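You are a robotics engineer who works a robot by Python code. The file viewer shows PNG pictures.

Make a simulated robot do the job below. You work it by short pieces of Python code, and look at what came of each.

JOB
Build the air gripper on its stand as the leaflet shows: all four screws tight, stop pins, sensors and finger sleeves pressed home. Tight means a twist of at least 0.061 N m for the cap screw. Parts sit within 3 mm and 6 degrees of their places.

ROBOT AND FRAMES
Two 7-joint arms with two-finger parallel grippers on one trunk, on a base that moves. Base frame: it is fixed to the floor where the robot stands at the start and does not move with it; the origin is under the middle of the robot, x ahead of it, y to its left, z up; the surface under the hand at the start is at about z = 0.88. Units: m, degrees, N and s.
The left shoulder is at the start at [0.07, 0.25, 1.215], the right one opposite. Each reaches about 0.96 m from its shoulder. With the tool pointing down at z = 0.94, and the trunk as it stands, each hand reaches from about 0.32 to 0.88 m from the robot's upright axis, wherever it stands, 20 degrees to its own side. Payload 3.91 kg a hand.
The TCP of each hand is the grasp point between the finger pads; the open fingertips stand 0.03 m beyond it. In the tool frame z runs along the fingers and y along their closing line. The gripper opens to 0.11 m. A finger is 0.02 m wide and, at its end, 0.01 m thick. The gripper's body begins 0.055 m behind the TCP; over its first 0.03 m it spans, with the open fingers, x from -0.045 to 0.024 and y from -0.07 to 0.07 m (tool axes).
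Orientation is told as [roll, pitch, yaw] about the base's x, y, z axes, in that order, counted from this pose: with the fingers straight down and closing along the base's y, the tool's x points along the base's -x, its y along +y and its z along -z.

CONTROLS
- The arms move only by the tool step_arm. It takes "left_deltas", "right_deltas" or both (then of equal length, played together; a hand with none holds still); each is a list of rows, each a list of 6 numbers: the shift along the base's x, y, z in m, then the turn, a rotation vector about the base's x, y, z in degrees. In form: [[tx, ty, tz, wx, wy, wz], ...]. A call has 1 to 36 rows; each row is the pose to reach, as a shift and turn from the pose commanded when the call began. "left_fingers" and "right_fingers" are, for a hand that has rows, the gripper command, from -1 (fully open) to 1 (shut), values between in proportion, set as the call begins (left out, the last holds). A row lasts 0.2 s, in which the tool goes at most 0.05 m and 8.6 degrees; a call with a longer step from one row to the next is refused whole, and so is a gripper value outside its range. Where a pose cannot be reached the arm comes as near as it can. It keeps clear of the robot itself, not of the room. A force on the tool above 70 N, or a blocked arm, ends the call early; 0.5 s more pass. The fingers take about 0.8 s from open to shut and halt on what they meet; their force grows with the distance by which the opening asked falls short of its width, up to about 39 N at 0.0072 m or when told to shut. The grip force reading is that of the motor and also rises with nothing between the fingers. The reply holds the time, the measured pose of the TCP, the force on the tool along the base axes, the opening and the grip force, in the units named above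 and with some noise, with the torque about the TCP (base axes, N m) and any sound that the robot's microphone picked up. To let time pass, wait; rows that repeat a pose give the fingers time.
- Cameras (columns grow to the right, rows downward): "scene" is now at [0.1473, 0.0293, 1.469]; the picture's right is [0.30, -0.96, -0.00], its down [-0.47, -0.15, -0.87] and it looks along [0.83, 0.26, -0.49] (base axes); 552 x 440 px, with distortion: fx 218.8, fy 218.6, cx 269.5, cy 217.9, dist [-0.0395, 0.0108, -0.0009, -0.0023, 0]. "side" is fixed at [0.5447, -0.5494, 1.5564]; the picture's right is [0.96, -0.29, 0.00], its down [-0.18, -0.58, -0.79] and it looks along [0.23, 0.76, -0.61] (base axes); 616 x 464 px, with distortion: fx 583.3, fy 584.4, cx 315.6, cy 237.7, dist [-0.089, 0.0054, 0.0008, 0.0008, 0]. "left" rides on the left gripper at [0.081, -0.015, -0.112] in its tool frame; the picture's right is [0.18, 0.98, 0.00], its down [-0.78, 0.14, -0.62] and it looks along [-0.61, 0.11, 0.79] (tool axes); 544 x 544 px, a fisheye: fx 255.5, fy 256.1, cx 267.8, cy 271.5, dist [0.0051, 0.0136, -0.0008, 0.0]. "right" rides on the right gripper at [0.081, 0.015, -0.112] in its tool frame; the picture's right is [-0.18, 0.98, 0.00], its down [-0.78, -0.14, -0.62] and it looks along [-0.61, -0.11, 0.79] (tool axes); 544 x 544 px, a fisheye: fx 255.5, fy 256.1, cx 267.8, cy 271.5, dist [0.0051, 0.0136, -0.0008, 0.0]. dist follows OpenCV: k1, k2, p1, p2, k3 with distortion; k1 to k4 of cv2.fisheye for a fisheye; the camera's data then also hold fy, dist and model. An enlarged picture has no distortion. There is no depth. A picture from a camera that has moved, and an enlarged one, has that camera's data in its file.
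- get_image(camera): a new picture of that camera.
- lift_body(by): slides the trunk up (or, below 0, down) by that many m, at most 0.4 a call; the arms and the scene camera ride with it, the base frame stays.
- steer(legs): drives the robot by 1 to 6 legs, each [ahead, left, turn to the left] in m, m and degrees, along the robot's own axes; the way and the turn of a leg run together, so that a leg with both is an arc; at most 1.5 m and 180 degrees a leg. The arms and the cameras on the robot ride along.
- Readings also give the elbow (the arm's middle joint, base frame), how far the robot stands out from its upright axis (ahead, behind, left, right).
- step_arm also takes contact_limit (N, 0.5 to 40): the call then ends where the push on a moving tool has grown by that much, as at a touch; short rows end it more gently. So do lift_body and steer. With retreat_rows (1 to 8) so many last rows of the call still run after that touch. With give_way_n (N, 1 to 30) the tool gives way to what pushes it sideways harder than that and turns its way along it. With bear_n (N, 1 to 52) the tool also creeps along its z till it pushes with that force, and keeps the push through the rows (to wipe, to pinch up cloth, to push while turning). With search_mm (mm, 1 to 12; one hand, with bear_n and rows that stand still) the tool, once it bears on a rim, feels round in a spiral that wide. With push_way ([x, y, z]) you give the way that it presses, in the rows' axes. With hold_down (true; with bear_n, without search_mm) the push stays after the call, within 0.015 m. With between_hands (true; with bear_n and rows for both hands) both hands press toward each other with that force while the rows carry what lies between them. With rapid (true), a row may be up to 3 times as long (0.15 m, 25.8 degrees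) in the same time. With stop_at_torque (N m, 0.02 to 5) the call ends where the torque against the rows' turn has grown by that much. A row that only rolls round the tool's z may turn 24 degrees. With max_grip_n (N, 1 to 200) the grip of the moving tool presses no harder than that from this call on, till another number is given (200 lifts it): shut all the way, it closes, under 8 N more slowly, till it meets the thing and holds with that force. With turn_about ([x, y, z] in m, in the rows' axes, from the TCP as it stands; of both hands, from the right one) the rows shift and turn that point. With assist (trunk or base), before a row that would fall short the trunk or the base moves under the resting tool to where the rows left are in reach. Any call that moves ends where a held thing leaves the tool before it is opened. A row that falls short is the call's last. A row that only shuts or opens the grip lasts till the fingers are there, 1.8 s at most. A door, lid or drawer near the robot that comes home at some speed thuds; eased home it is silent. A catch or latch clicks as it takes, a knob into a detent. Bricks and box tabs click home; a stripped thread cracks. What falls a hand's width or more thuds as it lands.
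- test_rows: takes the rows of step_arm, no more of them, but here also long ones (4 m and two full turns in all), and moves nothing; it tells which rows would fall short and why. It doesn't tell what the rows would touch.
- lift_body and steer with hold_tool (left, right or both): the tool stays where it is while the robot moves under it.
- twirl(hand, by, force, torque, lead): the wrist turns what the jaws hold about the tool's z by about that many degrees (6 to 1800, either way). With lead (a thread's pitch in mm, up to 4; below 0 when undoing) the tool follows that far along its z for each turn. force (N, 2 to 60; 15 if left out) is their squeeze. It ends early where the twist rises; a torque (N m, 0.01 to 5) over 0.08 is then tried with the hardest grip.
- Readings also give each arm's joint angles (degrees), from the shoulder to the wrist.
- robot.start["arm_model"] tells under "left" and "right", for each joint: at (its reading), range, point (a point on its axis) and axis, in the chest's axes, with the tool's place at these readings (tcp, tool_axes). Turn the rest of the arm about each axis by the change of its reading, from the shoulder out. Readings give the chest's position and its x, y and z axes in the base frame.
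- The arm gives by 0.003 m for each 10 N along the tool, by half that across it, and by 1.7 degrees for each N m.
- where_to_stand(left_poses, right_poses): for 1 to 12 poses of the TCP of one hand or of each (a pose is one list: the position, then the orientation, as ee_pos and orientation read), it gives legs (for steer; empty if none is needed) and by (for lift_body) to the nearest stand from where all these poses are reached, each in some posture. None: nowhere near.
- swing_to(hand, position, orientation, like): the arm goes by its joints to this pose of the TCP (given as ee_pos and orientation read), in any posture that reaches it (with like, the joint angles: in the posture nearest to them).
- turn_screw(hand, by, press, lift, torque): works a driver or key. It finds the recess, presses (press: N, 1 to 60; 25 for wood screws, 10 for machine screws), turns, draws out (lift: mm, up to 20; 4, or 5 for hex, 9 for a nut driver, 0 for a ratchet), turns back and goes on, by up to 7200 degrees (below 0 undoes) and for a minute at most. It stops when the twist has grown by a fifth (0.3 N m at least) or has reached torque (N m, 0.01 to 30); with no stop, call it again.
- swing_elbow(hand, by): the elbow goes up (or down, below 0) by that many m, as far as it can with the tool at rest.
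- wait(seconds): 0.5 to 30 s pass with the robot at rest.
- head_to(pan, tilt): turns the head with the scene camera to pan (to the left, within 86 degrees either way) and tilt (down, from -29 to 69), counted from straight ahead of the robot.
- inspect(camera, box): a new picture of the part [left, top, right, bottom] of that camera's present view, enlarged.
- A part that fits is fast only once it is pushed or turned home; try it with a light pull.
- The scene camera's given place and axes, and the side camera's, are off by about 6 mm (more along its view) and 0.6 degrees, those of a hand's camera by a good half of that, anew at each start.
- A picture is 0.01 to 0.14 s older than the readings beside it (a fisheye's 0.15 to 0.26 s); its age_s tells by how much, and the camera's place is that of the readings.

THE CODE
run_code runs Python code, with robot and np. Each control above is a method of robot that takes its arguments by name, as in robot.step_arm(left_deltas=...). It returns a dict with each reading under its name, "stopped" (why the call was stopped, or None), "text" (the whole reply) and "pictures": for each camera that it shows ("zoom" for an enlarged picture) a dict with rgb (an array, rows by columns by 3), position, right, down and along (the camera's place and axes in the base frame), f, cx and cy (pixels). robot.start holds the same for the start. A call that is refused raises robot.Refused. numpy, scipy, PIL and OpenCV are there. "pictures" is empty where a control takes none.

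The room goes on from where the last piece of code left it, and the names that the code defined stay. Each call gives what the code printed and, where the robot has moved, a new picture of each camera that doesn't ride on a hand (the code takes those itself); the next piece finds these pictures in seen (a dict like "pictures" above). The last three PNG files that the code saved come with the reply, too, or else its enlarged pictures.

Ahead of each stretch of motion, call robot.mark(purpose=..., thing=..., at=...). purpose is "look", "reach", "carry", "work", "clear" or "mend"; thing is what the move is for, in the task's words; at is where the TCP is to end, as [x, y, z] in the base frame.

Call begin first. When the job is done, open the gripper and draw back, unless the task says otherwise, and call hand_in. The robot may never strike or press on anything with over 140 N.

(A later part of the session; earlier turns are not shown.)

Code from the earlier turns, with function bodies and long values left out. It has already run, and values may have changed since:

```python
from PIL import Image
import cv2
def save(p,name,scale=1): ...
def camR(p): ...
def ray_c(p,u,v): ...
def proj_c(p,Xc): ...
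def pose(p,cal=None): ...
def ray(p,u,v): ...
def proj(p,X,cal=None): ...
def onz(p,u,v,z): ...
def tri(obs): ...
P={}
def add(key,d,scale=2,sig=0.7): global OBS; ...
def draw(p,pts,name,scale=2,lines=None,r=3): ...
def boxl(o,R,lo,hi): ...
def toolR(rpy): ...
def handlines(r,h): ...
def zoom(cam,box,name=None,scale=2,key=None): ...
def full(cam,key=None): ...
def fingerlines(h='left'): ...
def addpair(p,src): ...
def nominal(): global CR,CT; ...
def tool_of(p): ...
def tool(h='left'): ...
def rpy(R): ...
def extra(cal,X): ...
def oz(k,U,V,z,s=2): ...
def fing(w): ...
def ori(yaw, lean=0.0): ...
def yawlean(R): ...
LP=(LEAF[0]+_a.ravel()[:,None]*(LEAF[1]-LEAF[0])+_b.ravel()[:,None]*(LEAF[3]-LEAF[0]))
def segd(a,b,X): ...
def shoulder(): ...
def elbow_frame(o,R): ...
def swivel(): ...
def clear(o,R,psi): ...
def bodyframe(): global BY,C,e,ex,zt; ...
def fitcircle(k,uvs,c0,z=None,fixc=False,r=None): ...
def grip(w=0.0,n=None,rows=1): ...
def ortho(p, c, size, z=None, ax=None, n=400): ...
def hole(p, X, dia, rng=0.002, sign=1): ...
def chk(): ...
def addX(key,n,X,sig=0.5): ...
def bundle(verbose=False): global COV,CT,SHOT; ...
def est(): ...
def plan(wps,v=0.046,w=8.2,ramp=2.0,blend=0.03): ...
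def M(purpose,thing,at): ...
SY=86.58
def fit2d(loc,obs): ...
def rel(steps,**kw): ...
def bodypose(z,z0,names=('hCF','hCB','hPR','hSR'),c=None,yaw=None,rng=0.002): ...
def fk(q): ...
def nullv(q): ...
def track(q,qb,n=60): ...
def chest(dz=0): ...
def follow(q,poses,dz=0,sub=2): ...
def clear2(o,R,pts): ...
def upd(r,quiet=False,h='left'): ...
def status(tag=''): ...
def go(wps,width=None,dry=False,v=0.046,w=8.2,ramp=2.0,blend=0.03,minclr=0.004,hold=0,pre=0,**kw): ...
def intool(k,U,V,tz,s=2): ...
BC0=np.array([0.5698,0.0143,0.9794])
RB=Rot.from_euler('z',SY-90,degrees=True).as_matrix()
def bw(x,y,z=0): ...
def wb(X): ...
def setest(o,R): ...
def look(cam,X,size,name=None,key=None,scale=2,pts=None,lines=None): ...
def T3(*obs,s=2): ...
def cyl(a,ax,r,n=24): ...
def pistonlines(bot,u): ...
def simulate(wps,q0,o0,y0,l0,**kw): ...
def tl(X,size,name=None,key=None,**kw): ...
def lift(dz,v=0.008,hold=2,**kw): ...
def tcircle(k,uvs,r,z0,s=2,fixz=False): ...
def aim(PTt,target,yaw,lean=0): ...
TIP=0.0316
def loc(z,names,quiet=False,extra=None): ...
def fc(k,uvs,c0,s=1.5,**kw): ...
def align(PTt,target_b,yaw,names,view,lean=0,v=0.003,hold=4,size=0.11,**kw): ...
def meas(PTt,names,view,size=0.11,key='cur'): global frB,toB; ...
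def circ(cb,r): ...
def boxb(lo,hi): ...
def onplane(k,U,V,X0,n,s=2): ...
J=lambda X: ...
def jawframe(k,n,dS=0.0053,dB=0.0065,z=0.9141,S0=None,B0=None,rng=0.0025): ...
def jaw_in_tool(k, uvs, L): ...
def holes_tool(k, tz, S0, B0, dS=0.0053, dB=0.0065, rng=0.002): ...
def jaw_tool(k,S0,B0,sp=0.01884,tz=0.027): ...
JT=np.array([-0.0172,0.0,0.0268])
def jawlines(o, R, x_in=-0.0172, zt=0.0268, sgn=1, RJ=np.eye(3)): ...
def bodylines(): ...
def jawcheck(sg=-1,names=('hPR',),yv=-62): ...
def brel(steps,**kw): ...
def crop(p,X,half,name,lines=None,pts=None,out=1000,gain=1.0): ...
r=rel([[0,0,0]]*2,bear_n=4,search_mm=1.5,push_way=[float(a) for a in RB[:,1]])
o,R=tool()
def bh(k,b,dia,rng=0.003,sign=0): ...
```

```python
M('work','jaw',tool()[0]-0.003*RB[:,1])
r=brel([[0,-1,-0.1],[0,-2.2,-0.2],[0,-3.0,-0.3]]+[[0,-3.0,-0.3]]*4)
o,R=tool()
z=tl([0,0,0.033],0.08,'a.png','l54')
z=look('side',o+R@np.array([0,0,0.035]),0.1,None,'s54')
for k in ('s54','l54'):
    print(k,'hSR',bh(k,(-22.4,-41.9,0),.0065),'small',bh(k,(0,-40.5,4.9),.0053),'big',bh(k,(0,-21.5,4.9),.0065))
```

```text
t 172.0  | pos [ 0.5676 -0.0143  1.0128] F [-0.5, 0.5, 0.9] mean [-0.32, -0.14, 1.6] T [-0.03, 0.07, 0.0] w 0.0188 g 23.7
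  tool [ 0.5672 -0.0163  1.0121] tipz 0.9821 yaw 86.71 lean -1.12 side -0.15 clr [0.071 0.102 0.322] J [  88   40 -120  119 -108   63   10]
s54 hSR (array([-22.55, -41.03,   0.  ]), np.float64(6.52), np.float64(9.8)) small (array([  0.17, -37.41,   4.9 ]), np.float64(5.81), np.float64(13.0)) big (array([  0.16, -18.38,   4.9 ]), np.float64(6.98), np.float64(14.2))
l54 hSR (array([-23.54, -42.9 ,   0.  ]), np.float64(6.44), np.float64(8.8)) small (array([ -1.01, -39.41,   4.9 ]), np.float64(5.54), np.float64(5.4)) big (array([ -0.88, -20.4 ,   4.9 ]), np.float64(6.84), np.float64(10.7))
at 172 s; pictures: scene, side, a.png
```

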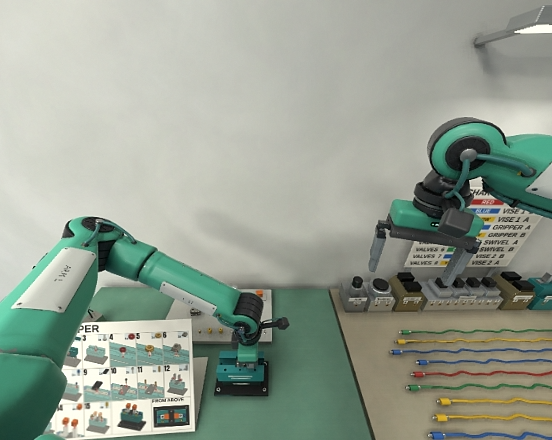

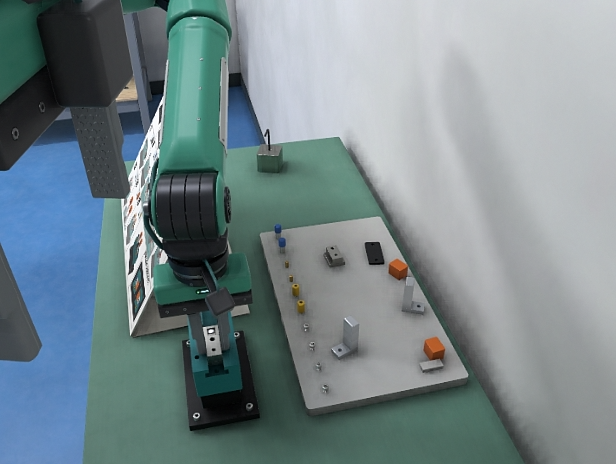

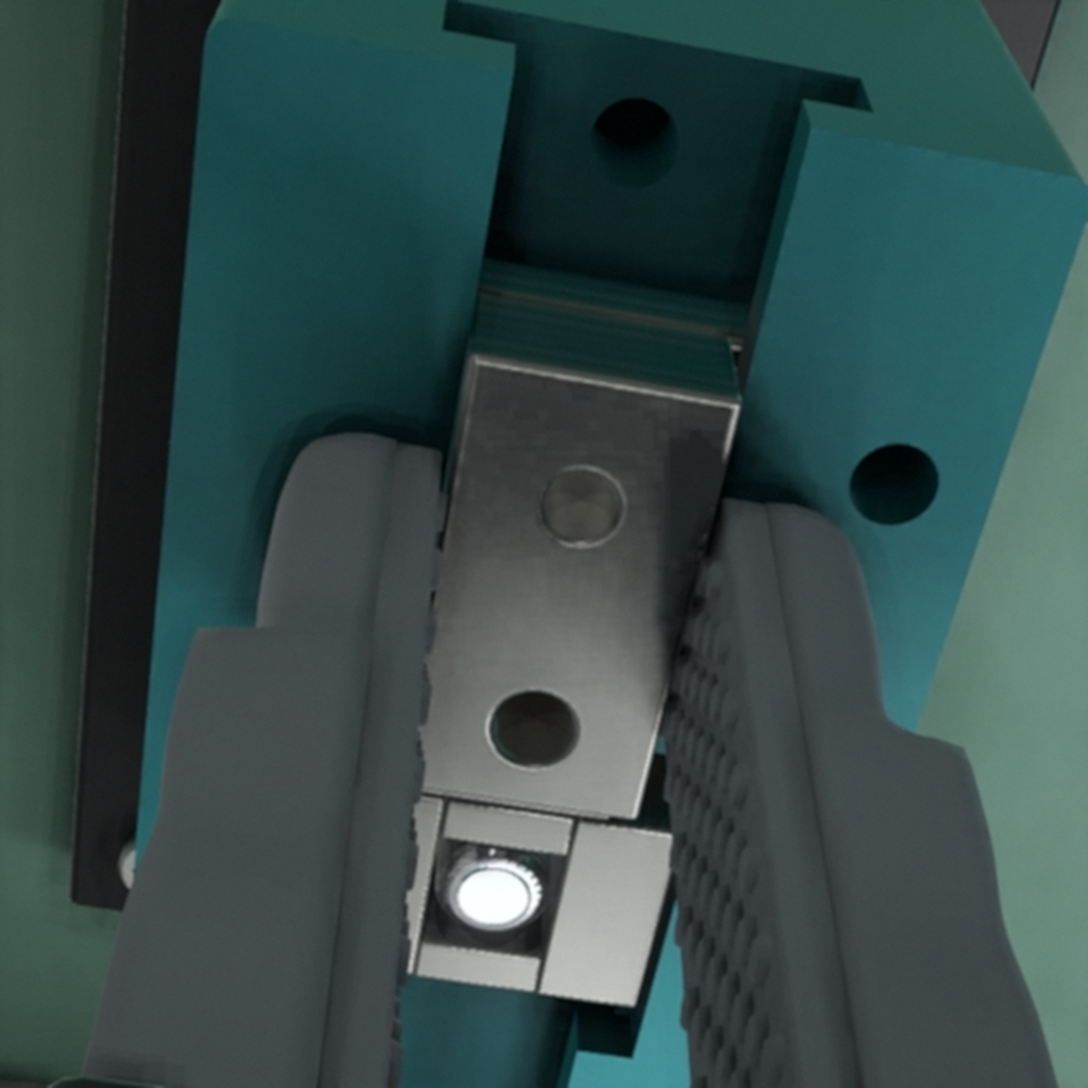

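```python
M('work','jaw',tool()[0]-0.0027*RB[:,1])
r=brel([[0,-1,0.1],[0,-2.0,0.2],[0,-2.7,0.2]]+[[0,-2.7,0.2]]*4)
o,R=tool()
z=tl([0,0,0.033],0.08,'a.png','l54')
z=look('side',o+R@np.array([0,0,0.035]),0.1,None,'s54')
for k in ('s54','l54'):
    print(k,'hSR',bh(k,(-22.4,-41.9,0),.0065),'small',bh(k,(0,-40.5,4.9),.0053),'big',bh(k,(0,-21.5,4.9),.0065))
```

```text
t 173.5  | pos [ 0.5669 -0.0166  1.0134] F [-1.5, 0.2, -0.1] mean [-0.62, 0.52, -0.46] T [-0.01, 0.05, 0.0] w 0.0188 g 23.3
  tool [ 0.5676 -0.0178  1.0114] tipz 0.9814 yaw 86.70 lean -0.97 side -0.14 clr [0.071 0.103 0.322] J [  88   40 -120  118 -108   63   10]
s54 hSR (array([-22.53, -41.  ,   0.  ]), np.float64(6.52), np.float64(9.5)) small (array([  0.18, -39.74,   4.9 ]), np.float64(5.8), np.float64(13.2)) big (array([  0.18, -20.7 ,   4.9 ]), np.float64(6.98), np.float64(14.2))
l54 hSR (array([-22.89, -42.25,   0.  ]), np.float64(6.41), np.float64(8.7)) small (array([ -0.47, -41.15,   4.9 ]), np.float64(5.48), np.float64(5.5)) big (array([ -0.33, -22.19,   4.9 ]), np.float64(6.81), np.float64(10.9))
at 174 s; pictures: scene, side, a.png
```

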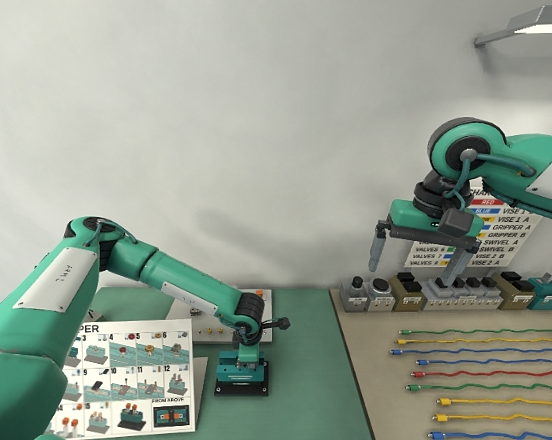

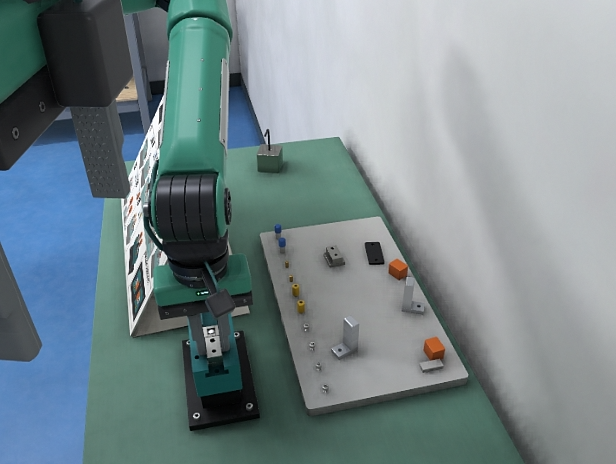

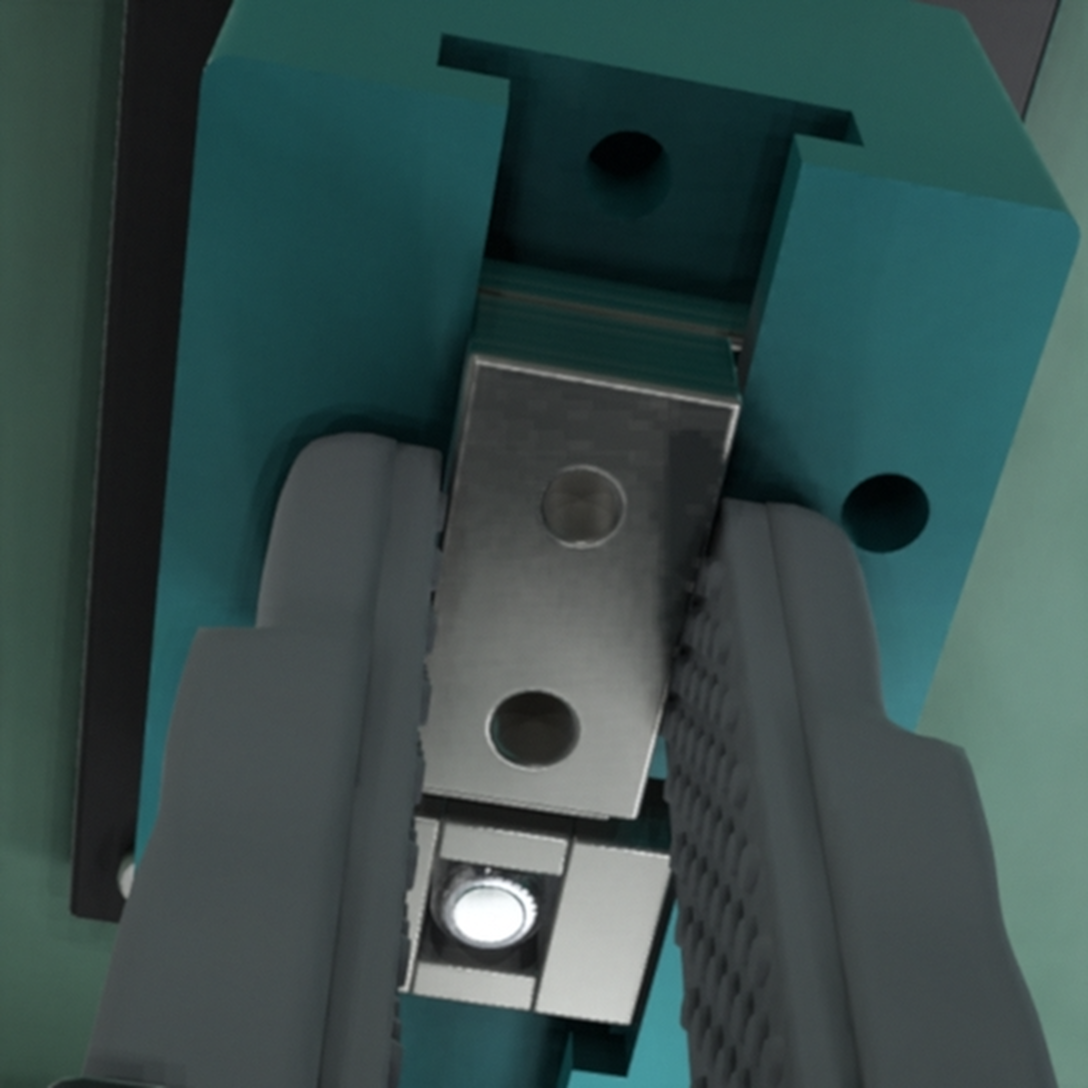

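```python
e0=np.array([0.449,0.133,0.885]); e1=np.array([0.600,0.133,1.143])
print(LP.min(0),LP.max(0))
look('scene',[0.58,0.133,1.11],0.12,'a.png','cE',lines=[np.array([e0,e1])])
look('side',[0.58,0.133,1.11],0.2,'b.png','sE',lines=[np.array([e0,e1])])
look('right',[0.56,0.133,1.07],0.25,'c.png','rE',lines=[np.array([e0,e1])])
```

```text
[0.449 0.131 0.885] [0.6   0.558 1.143]
at 174 s; pictures: a.png, b.png, c.png
```

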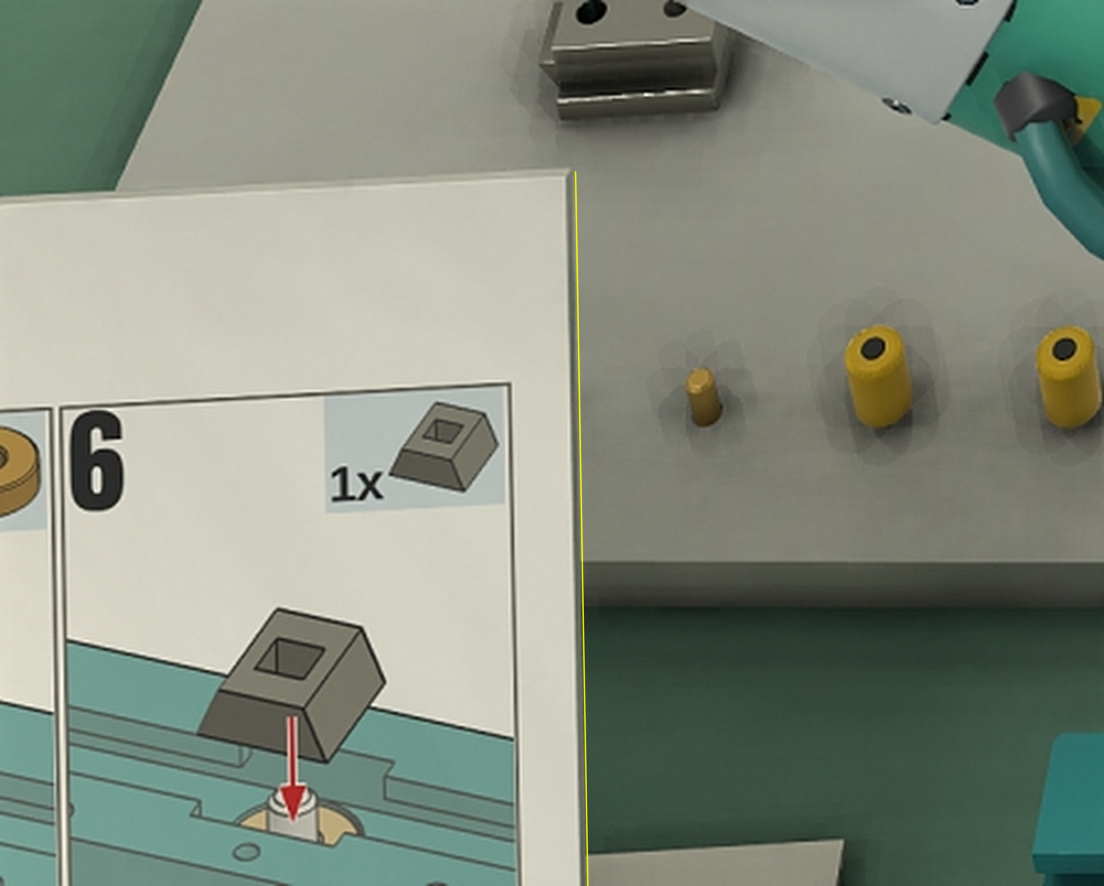

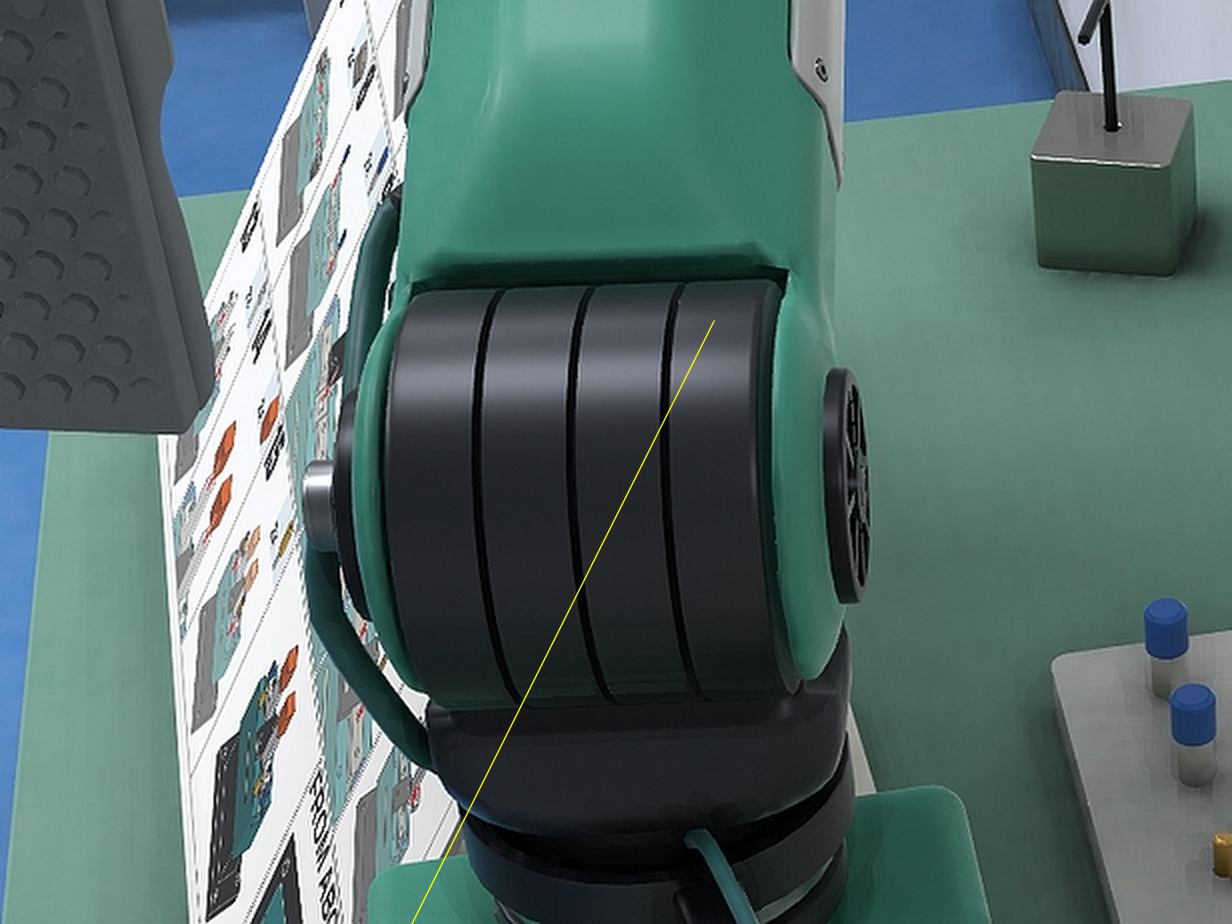

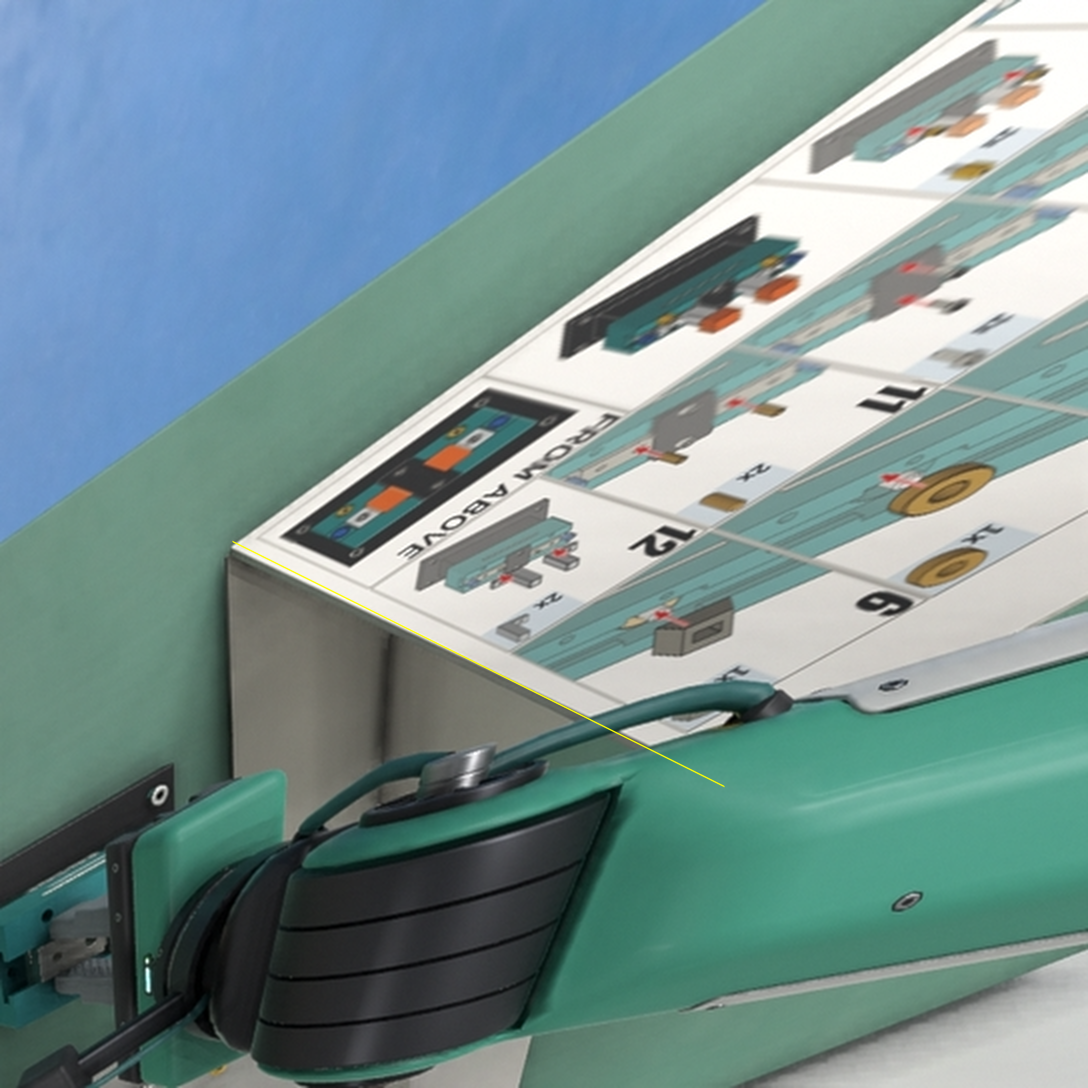

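```python
BC0=BC0+RB@np.array([-0.00018,0.00062,0])
o,R=tool()
M('clear','jaw',o+[0,0,0.02])
grip(0.030,200)
LA=5.0
gA=aim([0,0,TIP],[0.8096,0.2190,0.9139+0.008],270.8,LA)
M('reach','jaw',gA)
wps=[(o+[0,0,0.028],88,0),(np.array([0.70,0.04,1.04]),160,0),(np.array([0.805,0.20,0.995]),262,LA),(gA,270.8,LA)]
go(wps,blend=[0.02,0.05,0.03],dry=True)
go(wps,blend=[0.02,0.05,0.03],hold=5)
z=tl([0,0,0.04],0.09,'a.png','l55',lines=fingerlines())
look('side',[0.81,0.21,0.915],0.09,'b.png','s55',lines=fingerlines())
a,b,ey=jawframe('l55','A',z=0.9139,S0=np.array([0.810,0.1995,0.9139]),B0=np.array([0.8096,0.2185,0.9139]))
```

```text
t 174.2  | pos [ 0.5679 -0.0169  1.011 ] F [-0.4, -0.8, 0.7] mean [-0.06, -0.03, -0.04] T [0.0, -0.02, -0.02] w 0.0298 g 0.1
  tool [ 0.5684 -0.0185  1.0116] tipz 0.9817 yaw 86.66 lean -1.04 side -0.16 clr [0.071 0.104 0.321] J [  88   40 -120  118 -108   63   10]
rows 25 min clr arm/hand/wall [0.079 0.075 0.093] reach 0.621 joint margin [79. 63. 28. 25. 58. 49. 43.]
left hand would fall short: row 24, 25 (row 24: joint 7 at its end (1 is at the shoulder); short by 0.005 m and 57.0 degrees; another posture of the arm reaches the last pose; with assist the robot looks for a place from which the rows are in reach)
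t 181.0  | pos [0.8095 0.221  0.9538] F [0.8, -0.8, -0.1] mean [-0.07, 0.07, 0.16] T [-0.01, 0.02, 0.0] w 0.0298 g 0.0
  tool [0.8112 0.2212 0.9533] tipz 0.9234 yaw 271.00 lean 5.04 side -0.30 clr [0.08  0.171 0.091] J [  80   59 -113   79  -84   55  130]
   miss mm [ 1.6  -0.52 -0.12]
holes [0.8121 0.1973 0.9139] [0.8119 0.2161 0.9139] d 5.37 6.44 spacing 18.863 dir 90.62
at 181 s; pictures: scene, side, a.png, b.png
```

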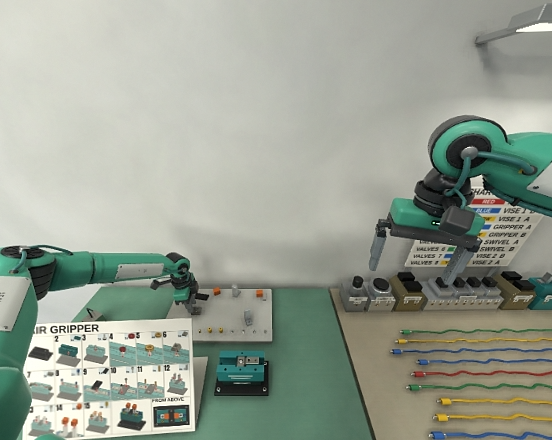

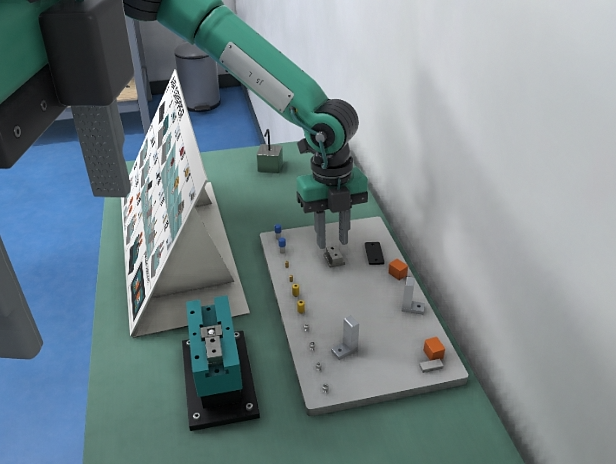

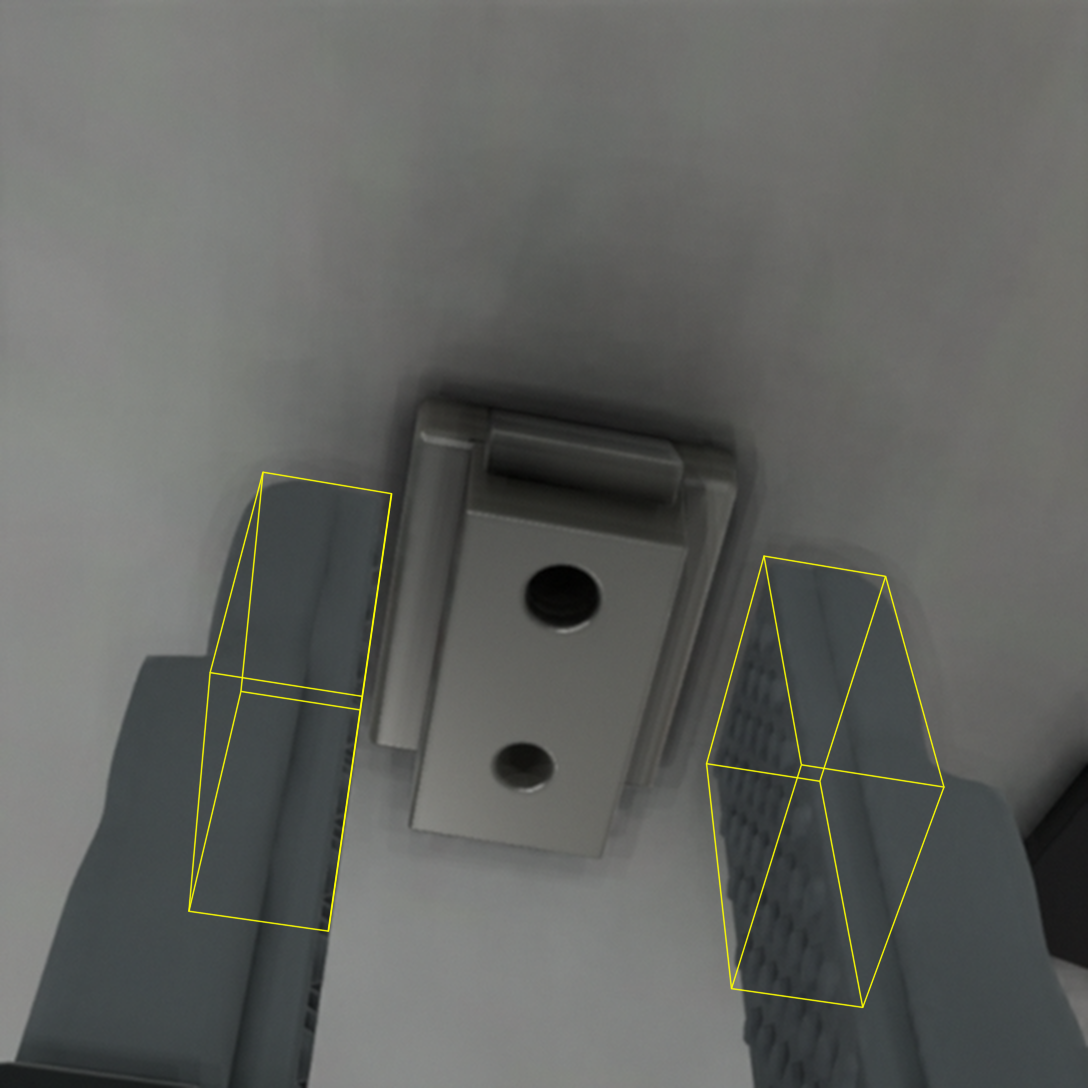

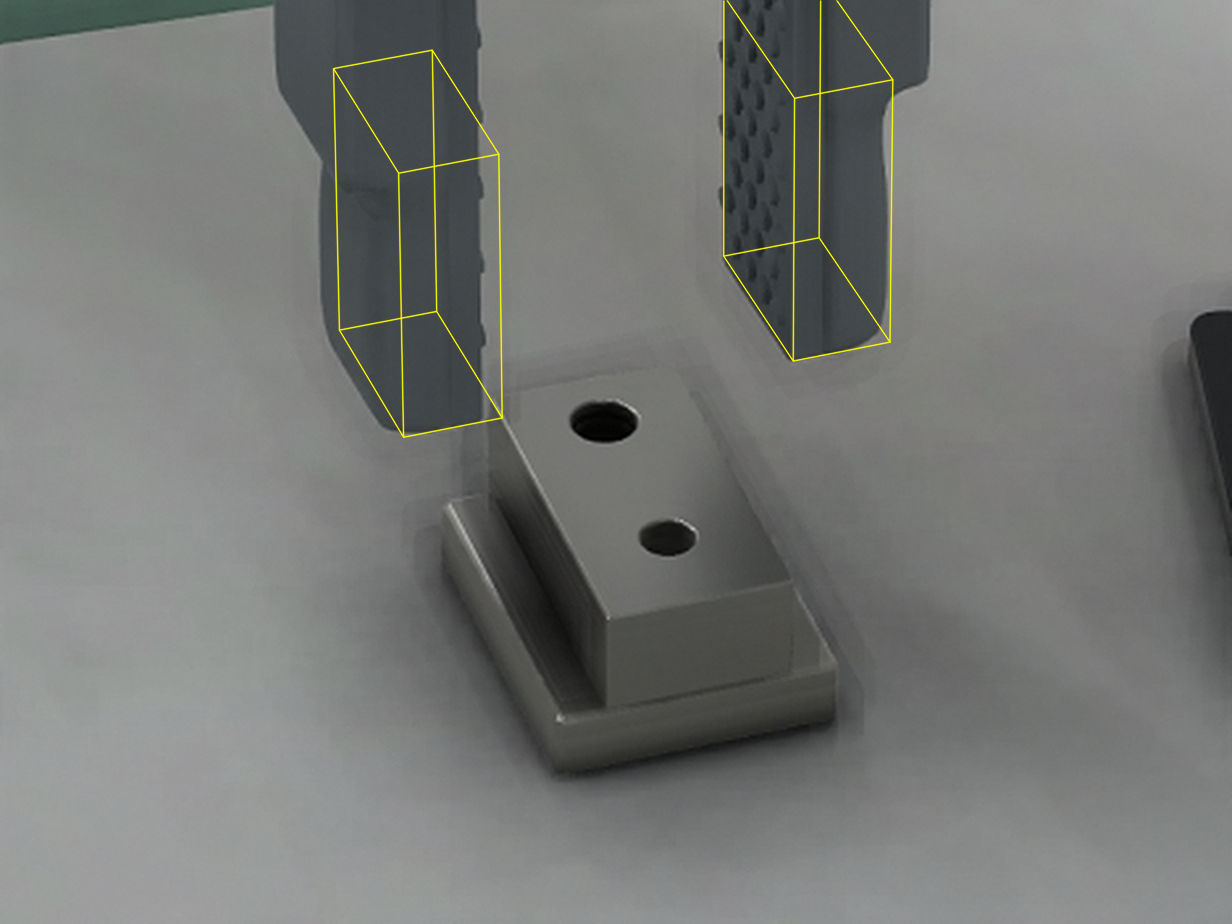

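```python
g=aim([0,0,TIP],[0.8119,0.2163,0.9140-0.0043],270.7,LA)
M('reach','jaw',g)
go([(g,270.7,LA)],v=0.008,hold=5,width=0.026)
z=tl([0,0,0.035],0.07,'a.png','l56',lines=fingerlines())
def jaw_rel(k,S0,B0,sp=0.01884,z0=0.9139):
    # jaw on a level plane: height from the holes' spacing
    a,b,ey=jawframe(k,'A',z=z0,S0=np.r_[S0[:2],z0],B0=np.r_[B0[:2],z0]); c=pose(P[k])[0]; s=sp/np.linalg.norm(a-b)
    a=c+(a-c)*s; b=c+(b-c)*s; o,R=tool_of(P[k]); t=o+TIP*R[:,2]
    print('big hole - tips',((b-t)*1e3).round(2)); return a,b
a,b=jaw_rel('l56',a,b)
look('side',[0.81,0.21,0.915],0.07,'b.png','s56',lines=fingerlines())
```

```text
t 182.9  | pos [0.8096 0.2199 0.9411] F [-0.8, 0.8, 0.1] mean [-0.06, 0.07, -0.25] T [-0.08, -0.02, 0.02] w 0.0259 g 0.1
  tool [0.8105 0.2202 0.9416] tipz 0.9118 yaw 270.54 lean 5.15 side 0.04 clr [0.073 0.17  0.092] J [  79   58 -113   78  -85   53  129]
   miss mm [-1.32  1.15  0.45]
holes [0.8103 0.2001 0.9139] [0.81   0.2188 0.9139] d 5.36 6.45 spacing 18.757 dir 90.73
big hole - tips [-0.5   1.06  3.16]
at 183 s; pictures: scene, side, a.png, b.png
```

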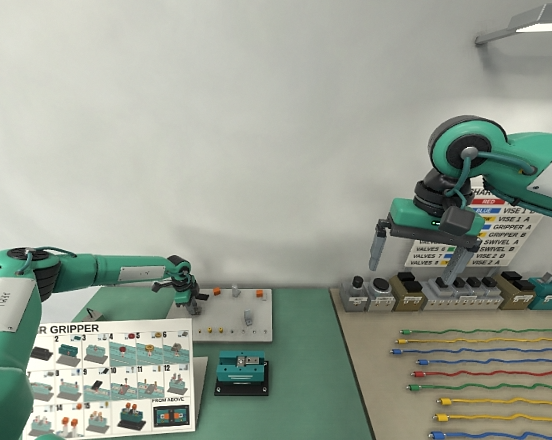

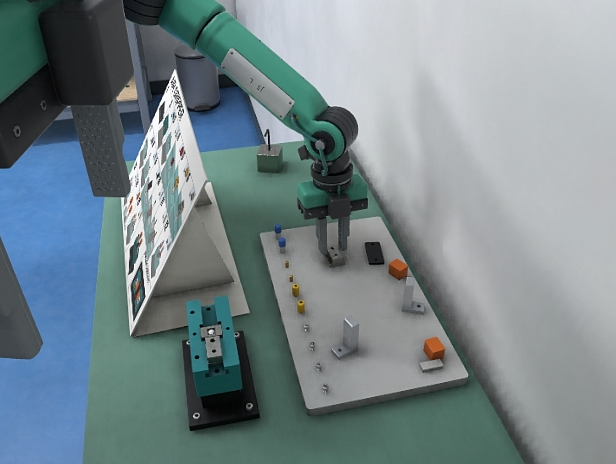

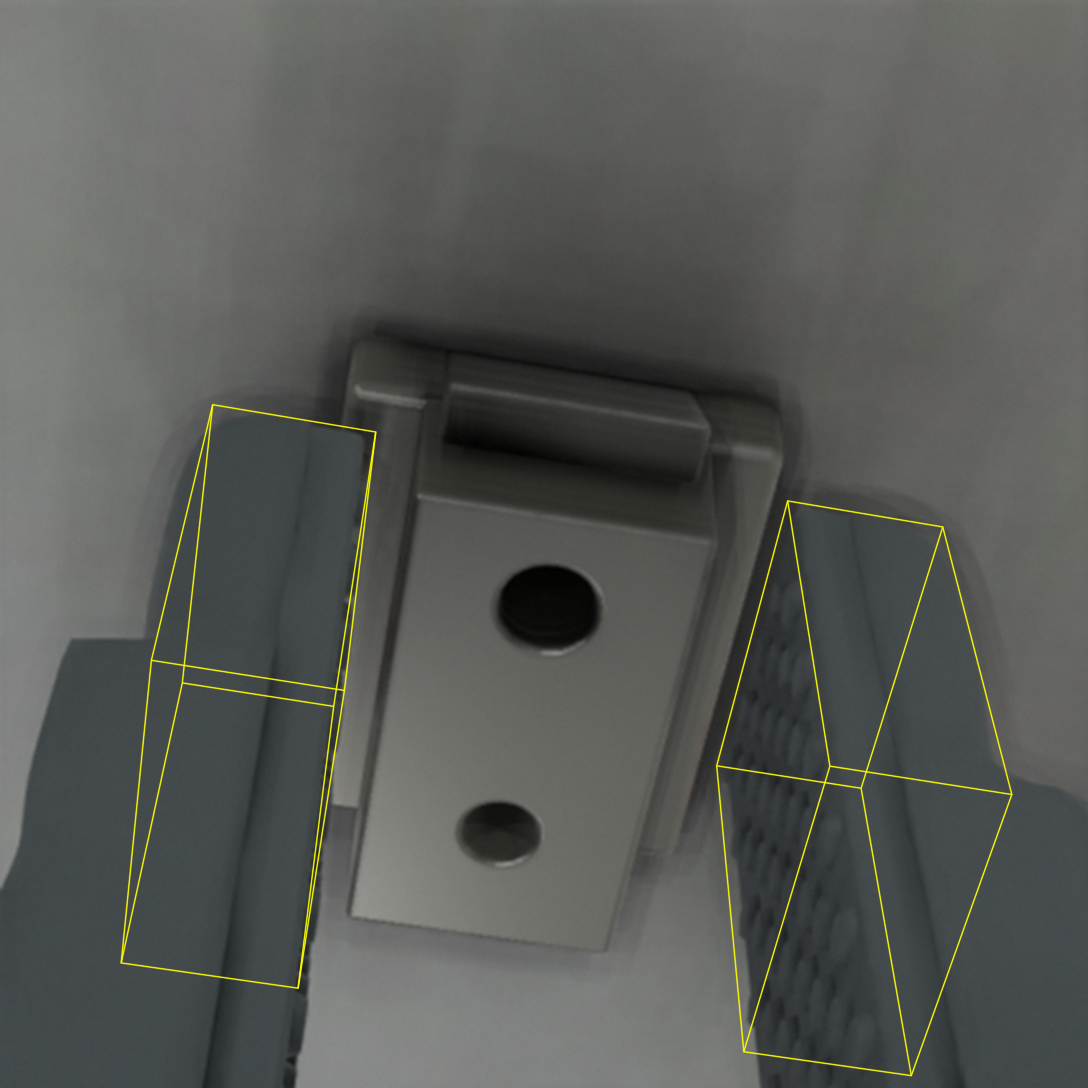

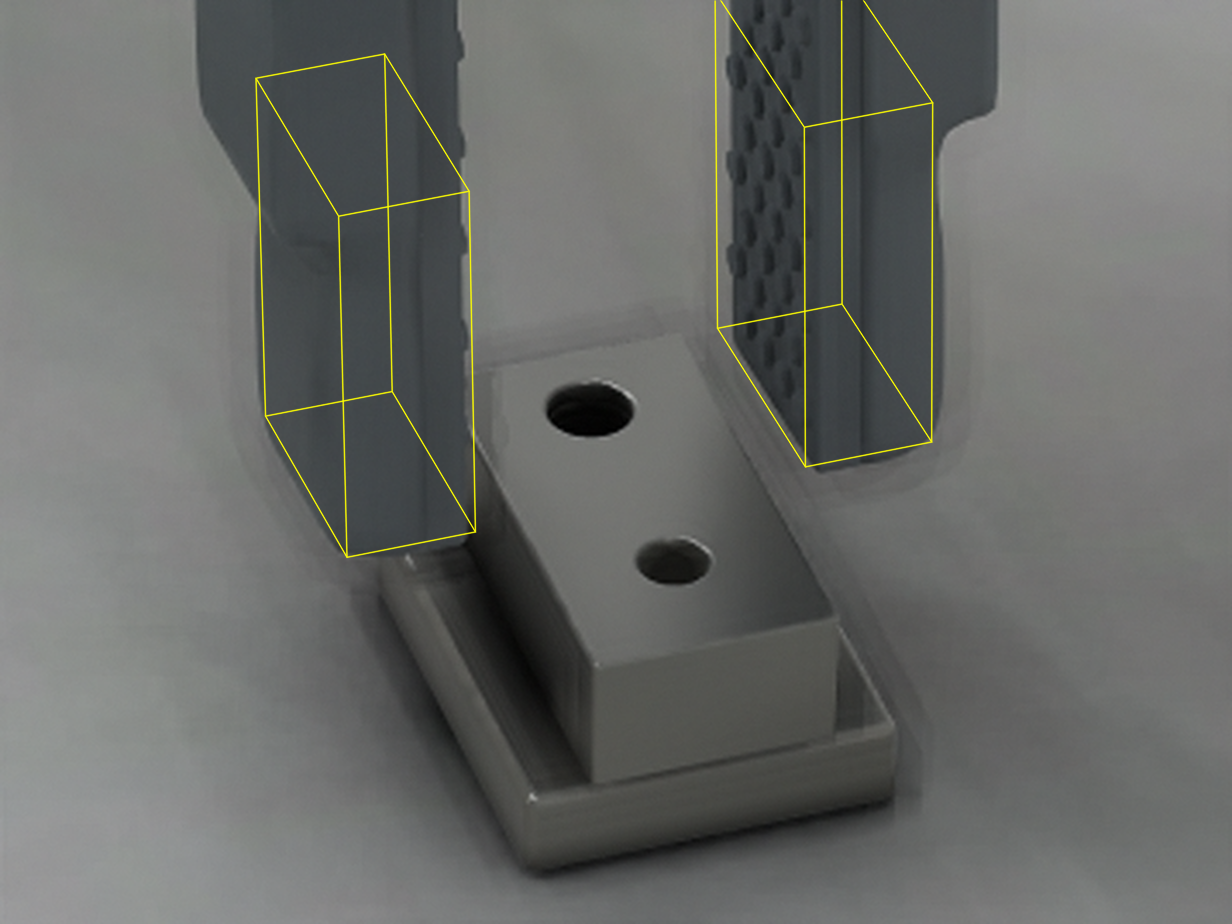

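```python
rel([[-0.0005,0.0004,-0.0013]]*2)
grip(0,28,rows=3)
z=tl([0,0,0.035],0.07,None,'l57')
a,b=jaw_rel('l57',a,b)
o,R=tool()
M('carry','jaw',o+[0,0,0.025])
lift(0.025,v=0.006,hold=3)
z=tl([0,0,0.035],0.07,'a.png','l58',lines=fingerlines())
look('side',tool()[0]-[0,0,0.035],0.07,'b.png','s58',lines=fingerlines())
d=P['l58']['rgb'].astype(float)-P['l57']['rgb'].astype(float)
Image.fromarray(np.hstack([P['l57']['rgb'],P['l58']['rgb']])).save('c.png')
```

```text
t 183.4  | pos [0.8086 0.2203 0.9393] F [-0.2, -0.2, 0.0] mean None T [0.01, -0.03, 0.03] w 0.0259 g 0.0
  tool [0.811  0.22   0.9406] tipz 0.9107 yaw 270.55 lean 5.14 side 0.01 clr [0.074 0.17  0.091] J [  78   58 -113   78  -85   53  129]
t 184.6  | pos [0.8084 0.2198 0.9391] F [0.1, 1.0, 0.4] mean [0.04, 0.04, 0.14] T [-0.01, -0.01, -0.01] w 0.0192 g 22.8
  tool [0.8101 0.2198 0.9398] tipz 0.9099 yaw 270.65 lean 4.80 side -0.16 clr [0.073 0.17  0.092] J [  78   58 -113   78  -85   54  129]
holes [0.8103 0.1999 0.9139] [0.8101 0.2186 0.9139] d 5.35 6.45 spacing 18.714 dir 90.60
big hole - tips [0.09 0.84 4.7 ]
t 186.7  | pos [0.8081 0.2198 0.9646] F [-0.7, 0.9, -1.8] mean [-0.14, -0.13, -1.45] T [0.02, 0.0, -0.03] w 0.0192 g 23.4
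  tool [0.8102 0.2196 0.9642] tipz 0.9343 yaw 270.60 lean 4.84 side 0.16 clr [0.084 0.167 0.092] J [  81   60 -112   80  -86   56  131]
   miss mm [ 0.02 -0.18 -0.65]
at 187 s; pictures: scene, side, a.png, b.png, c.png
```

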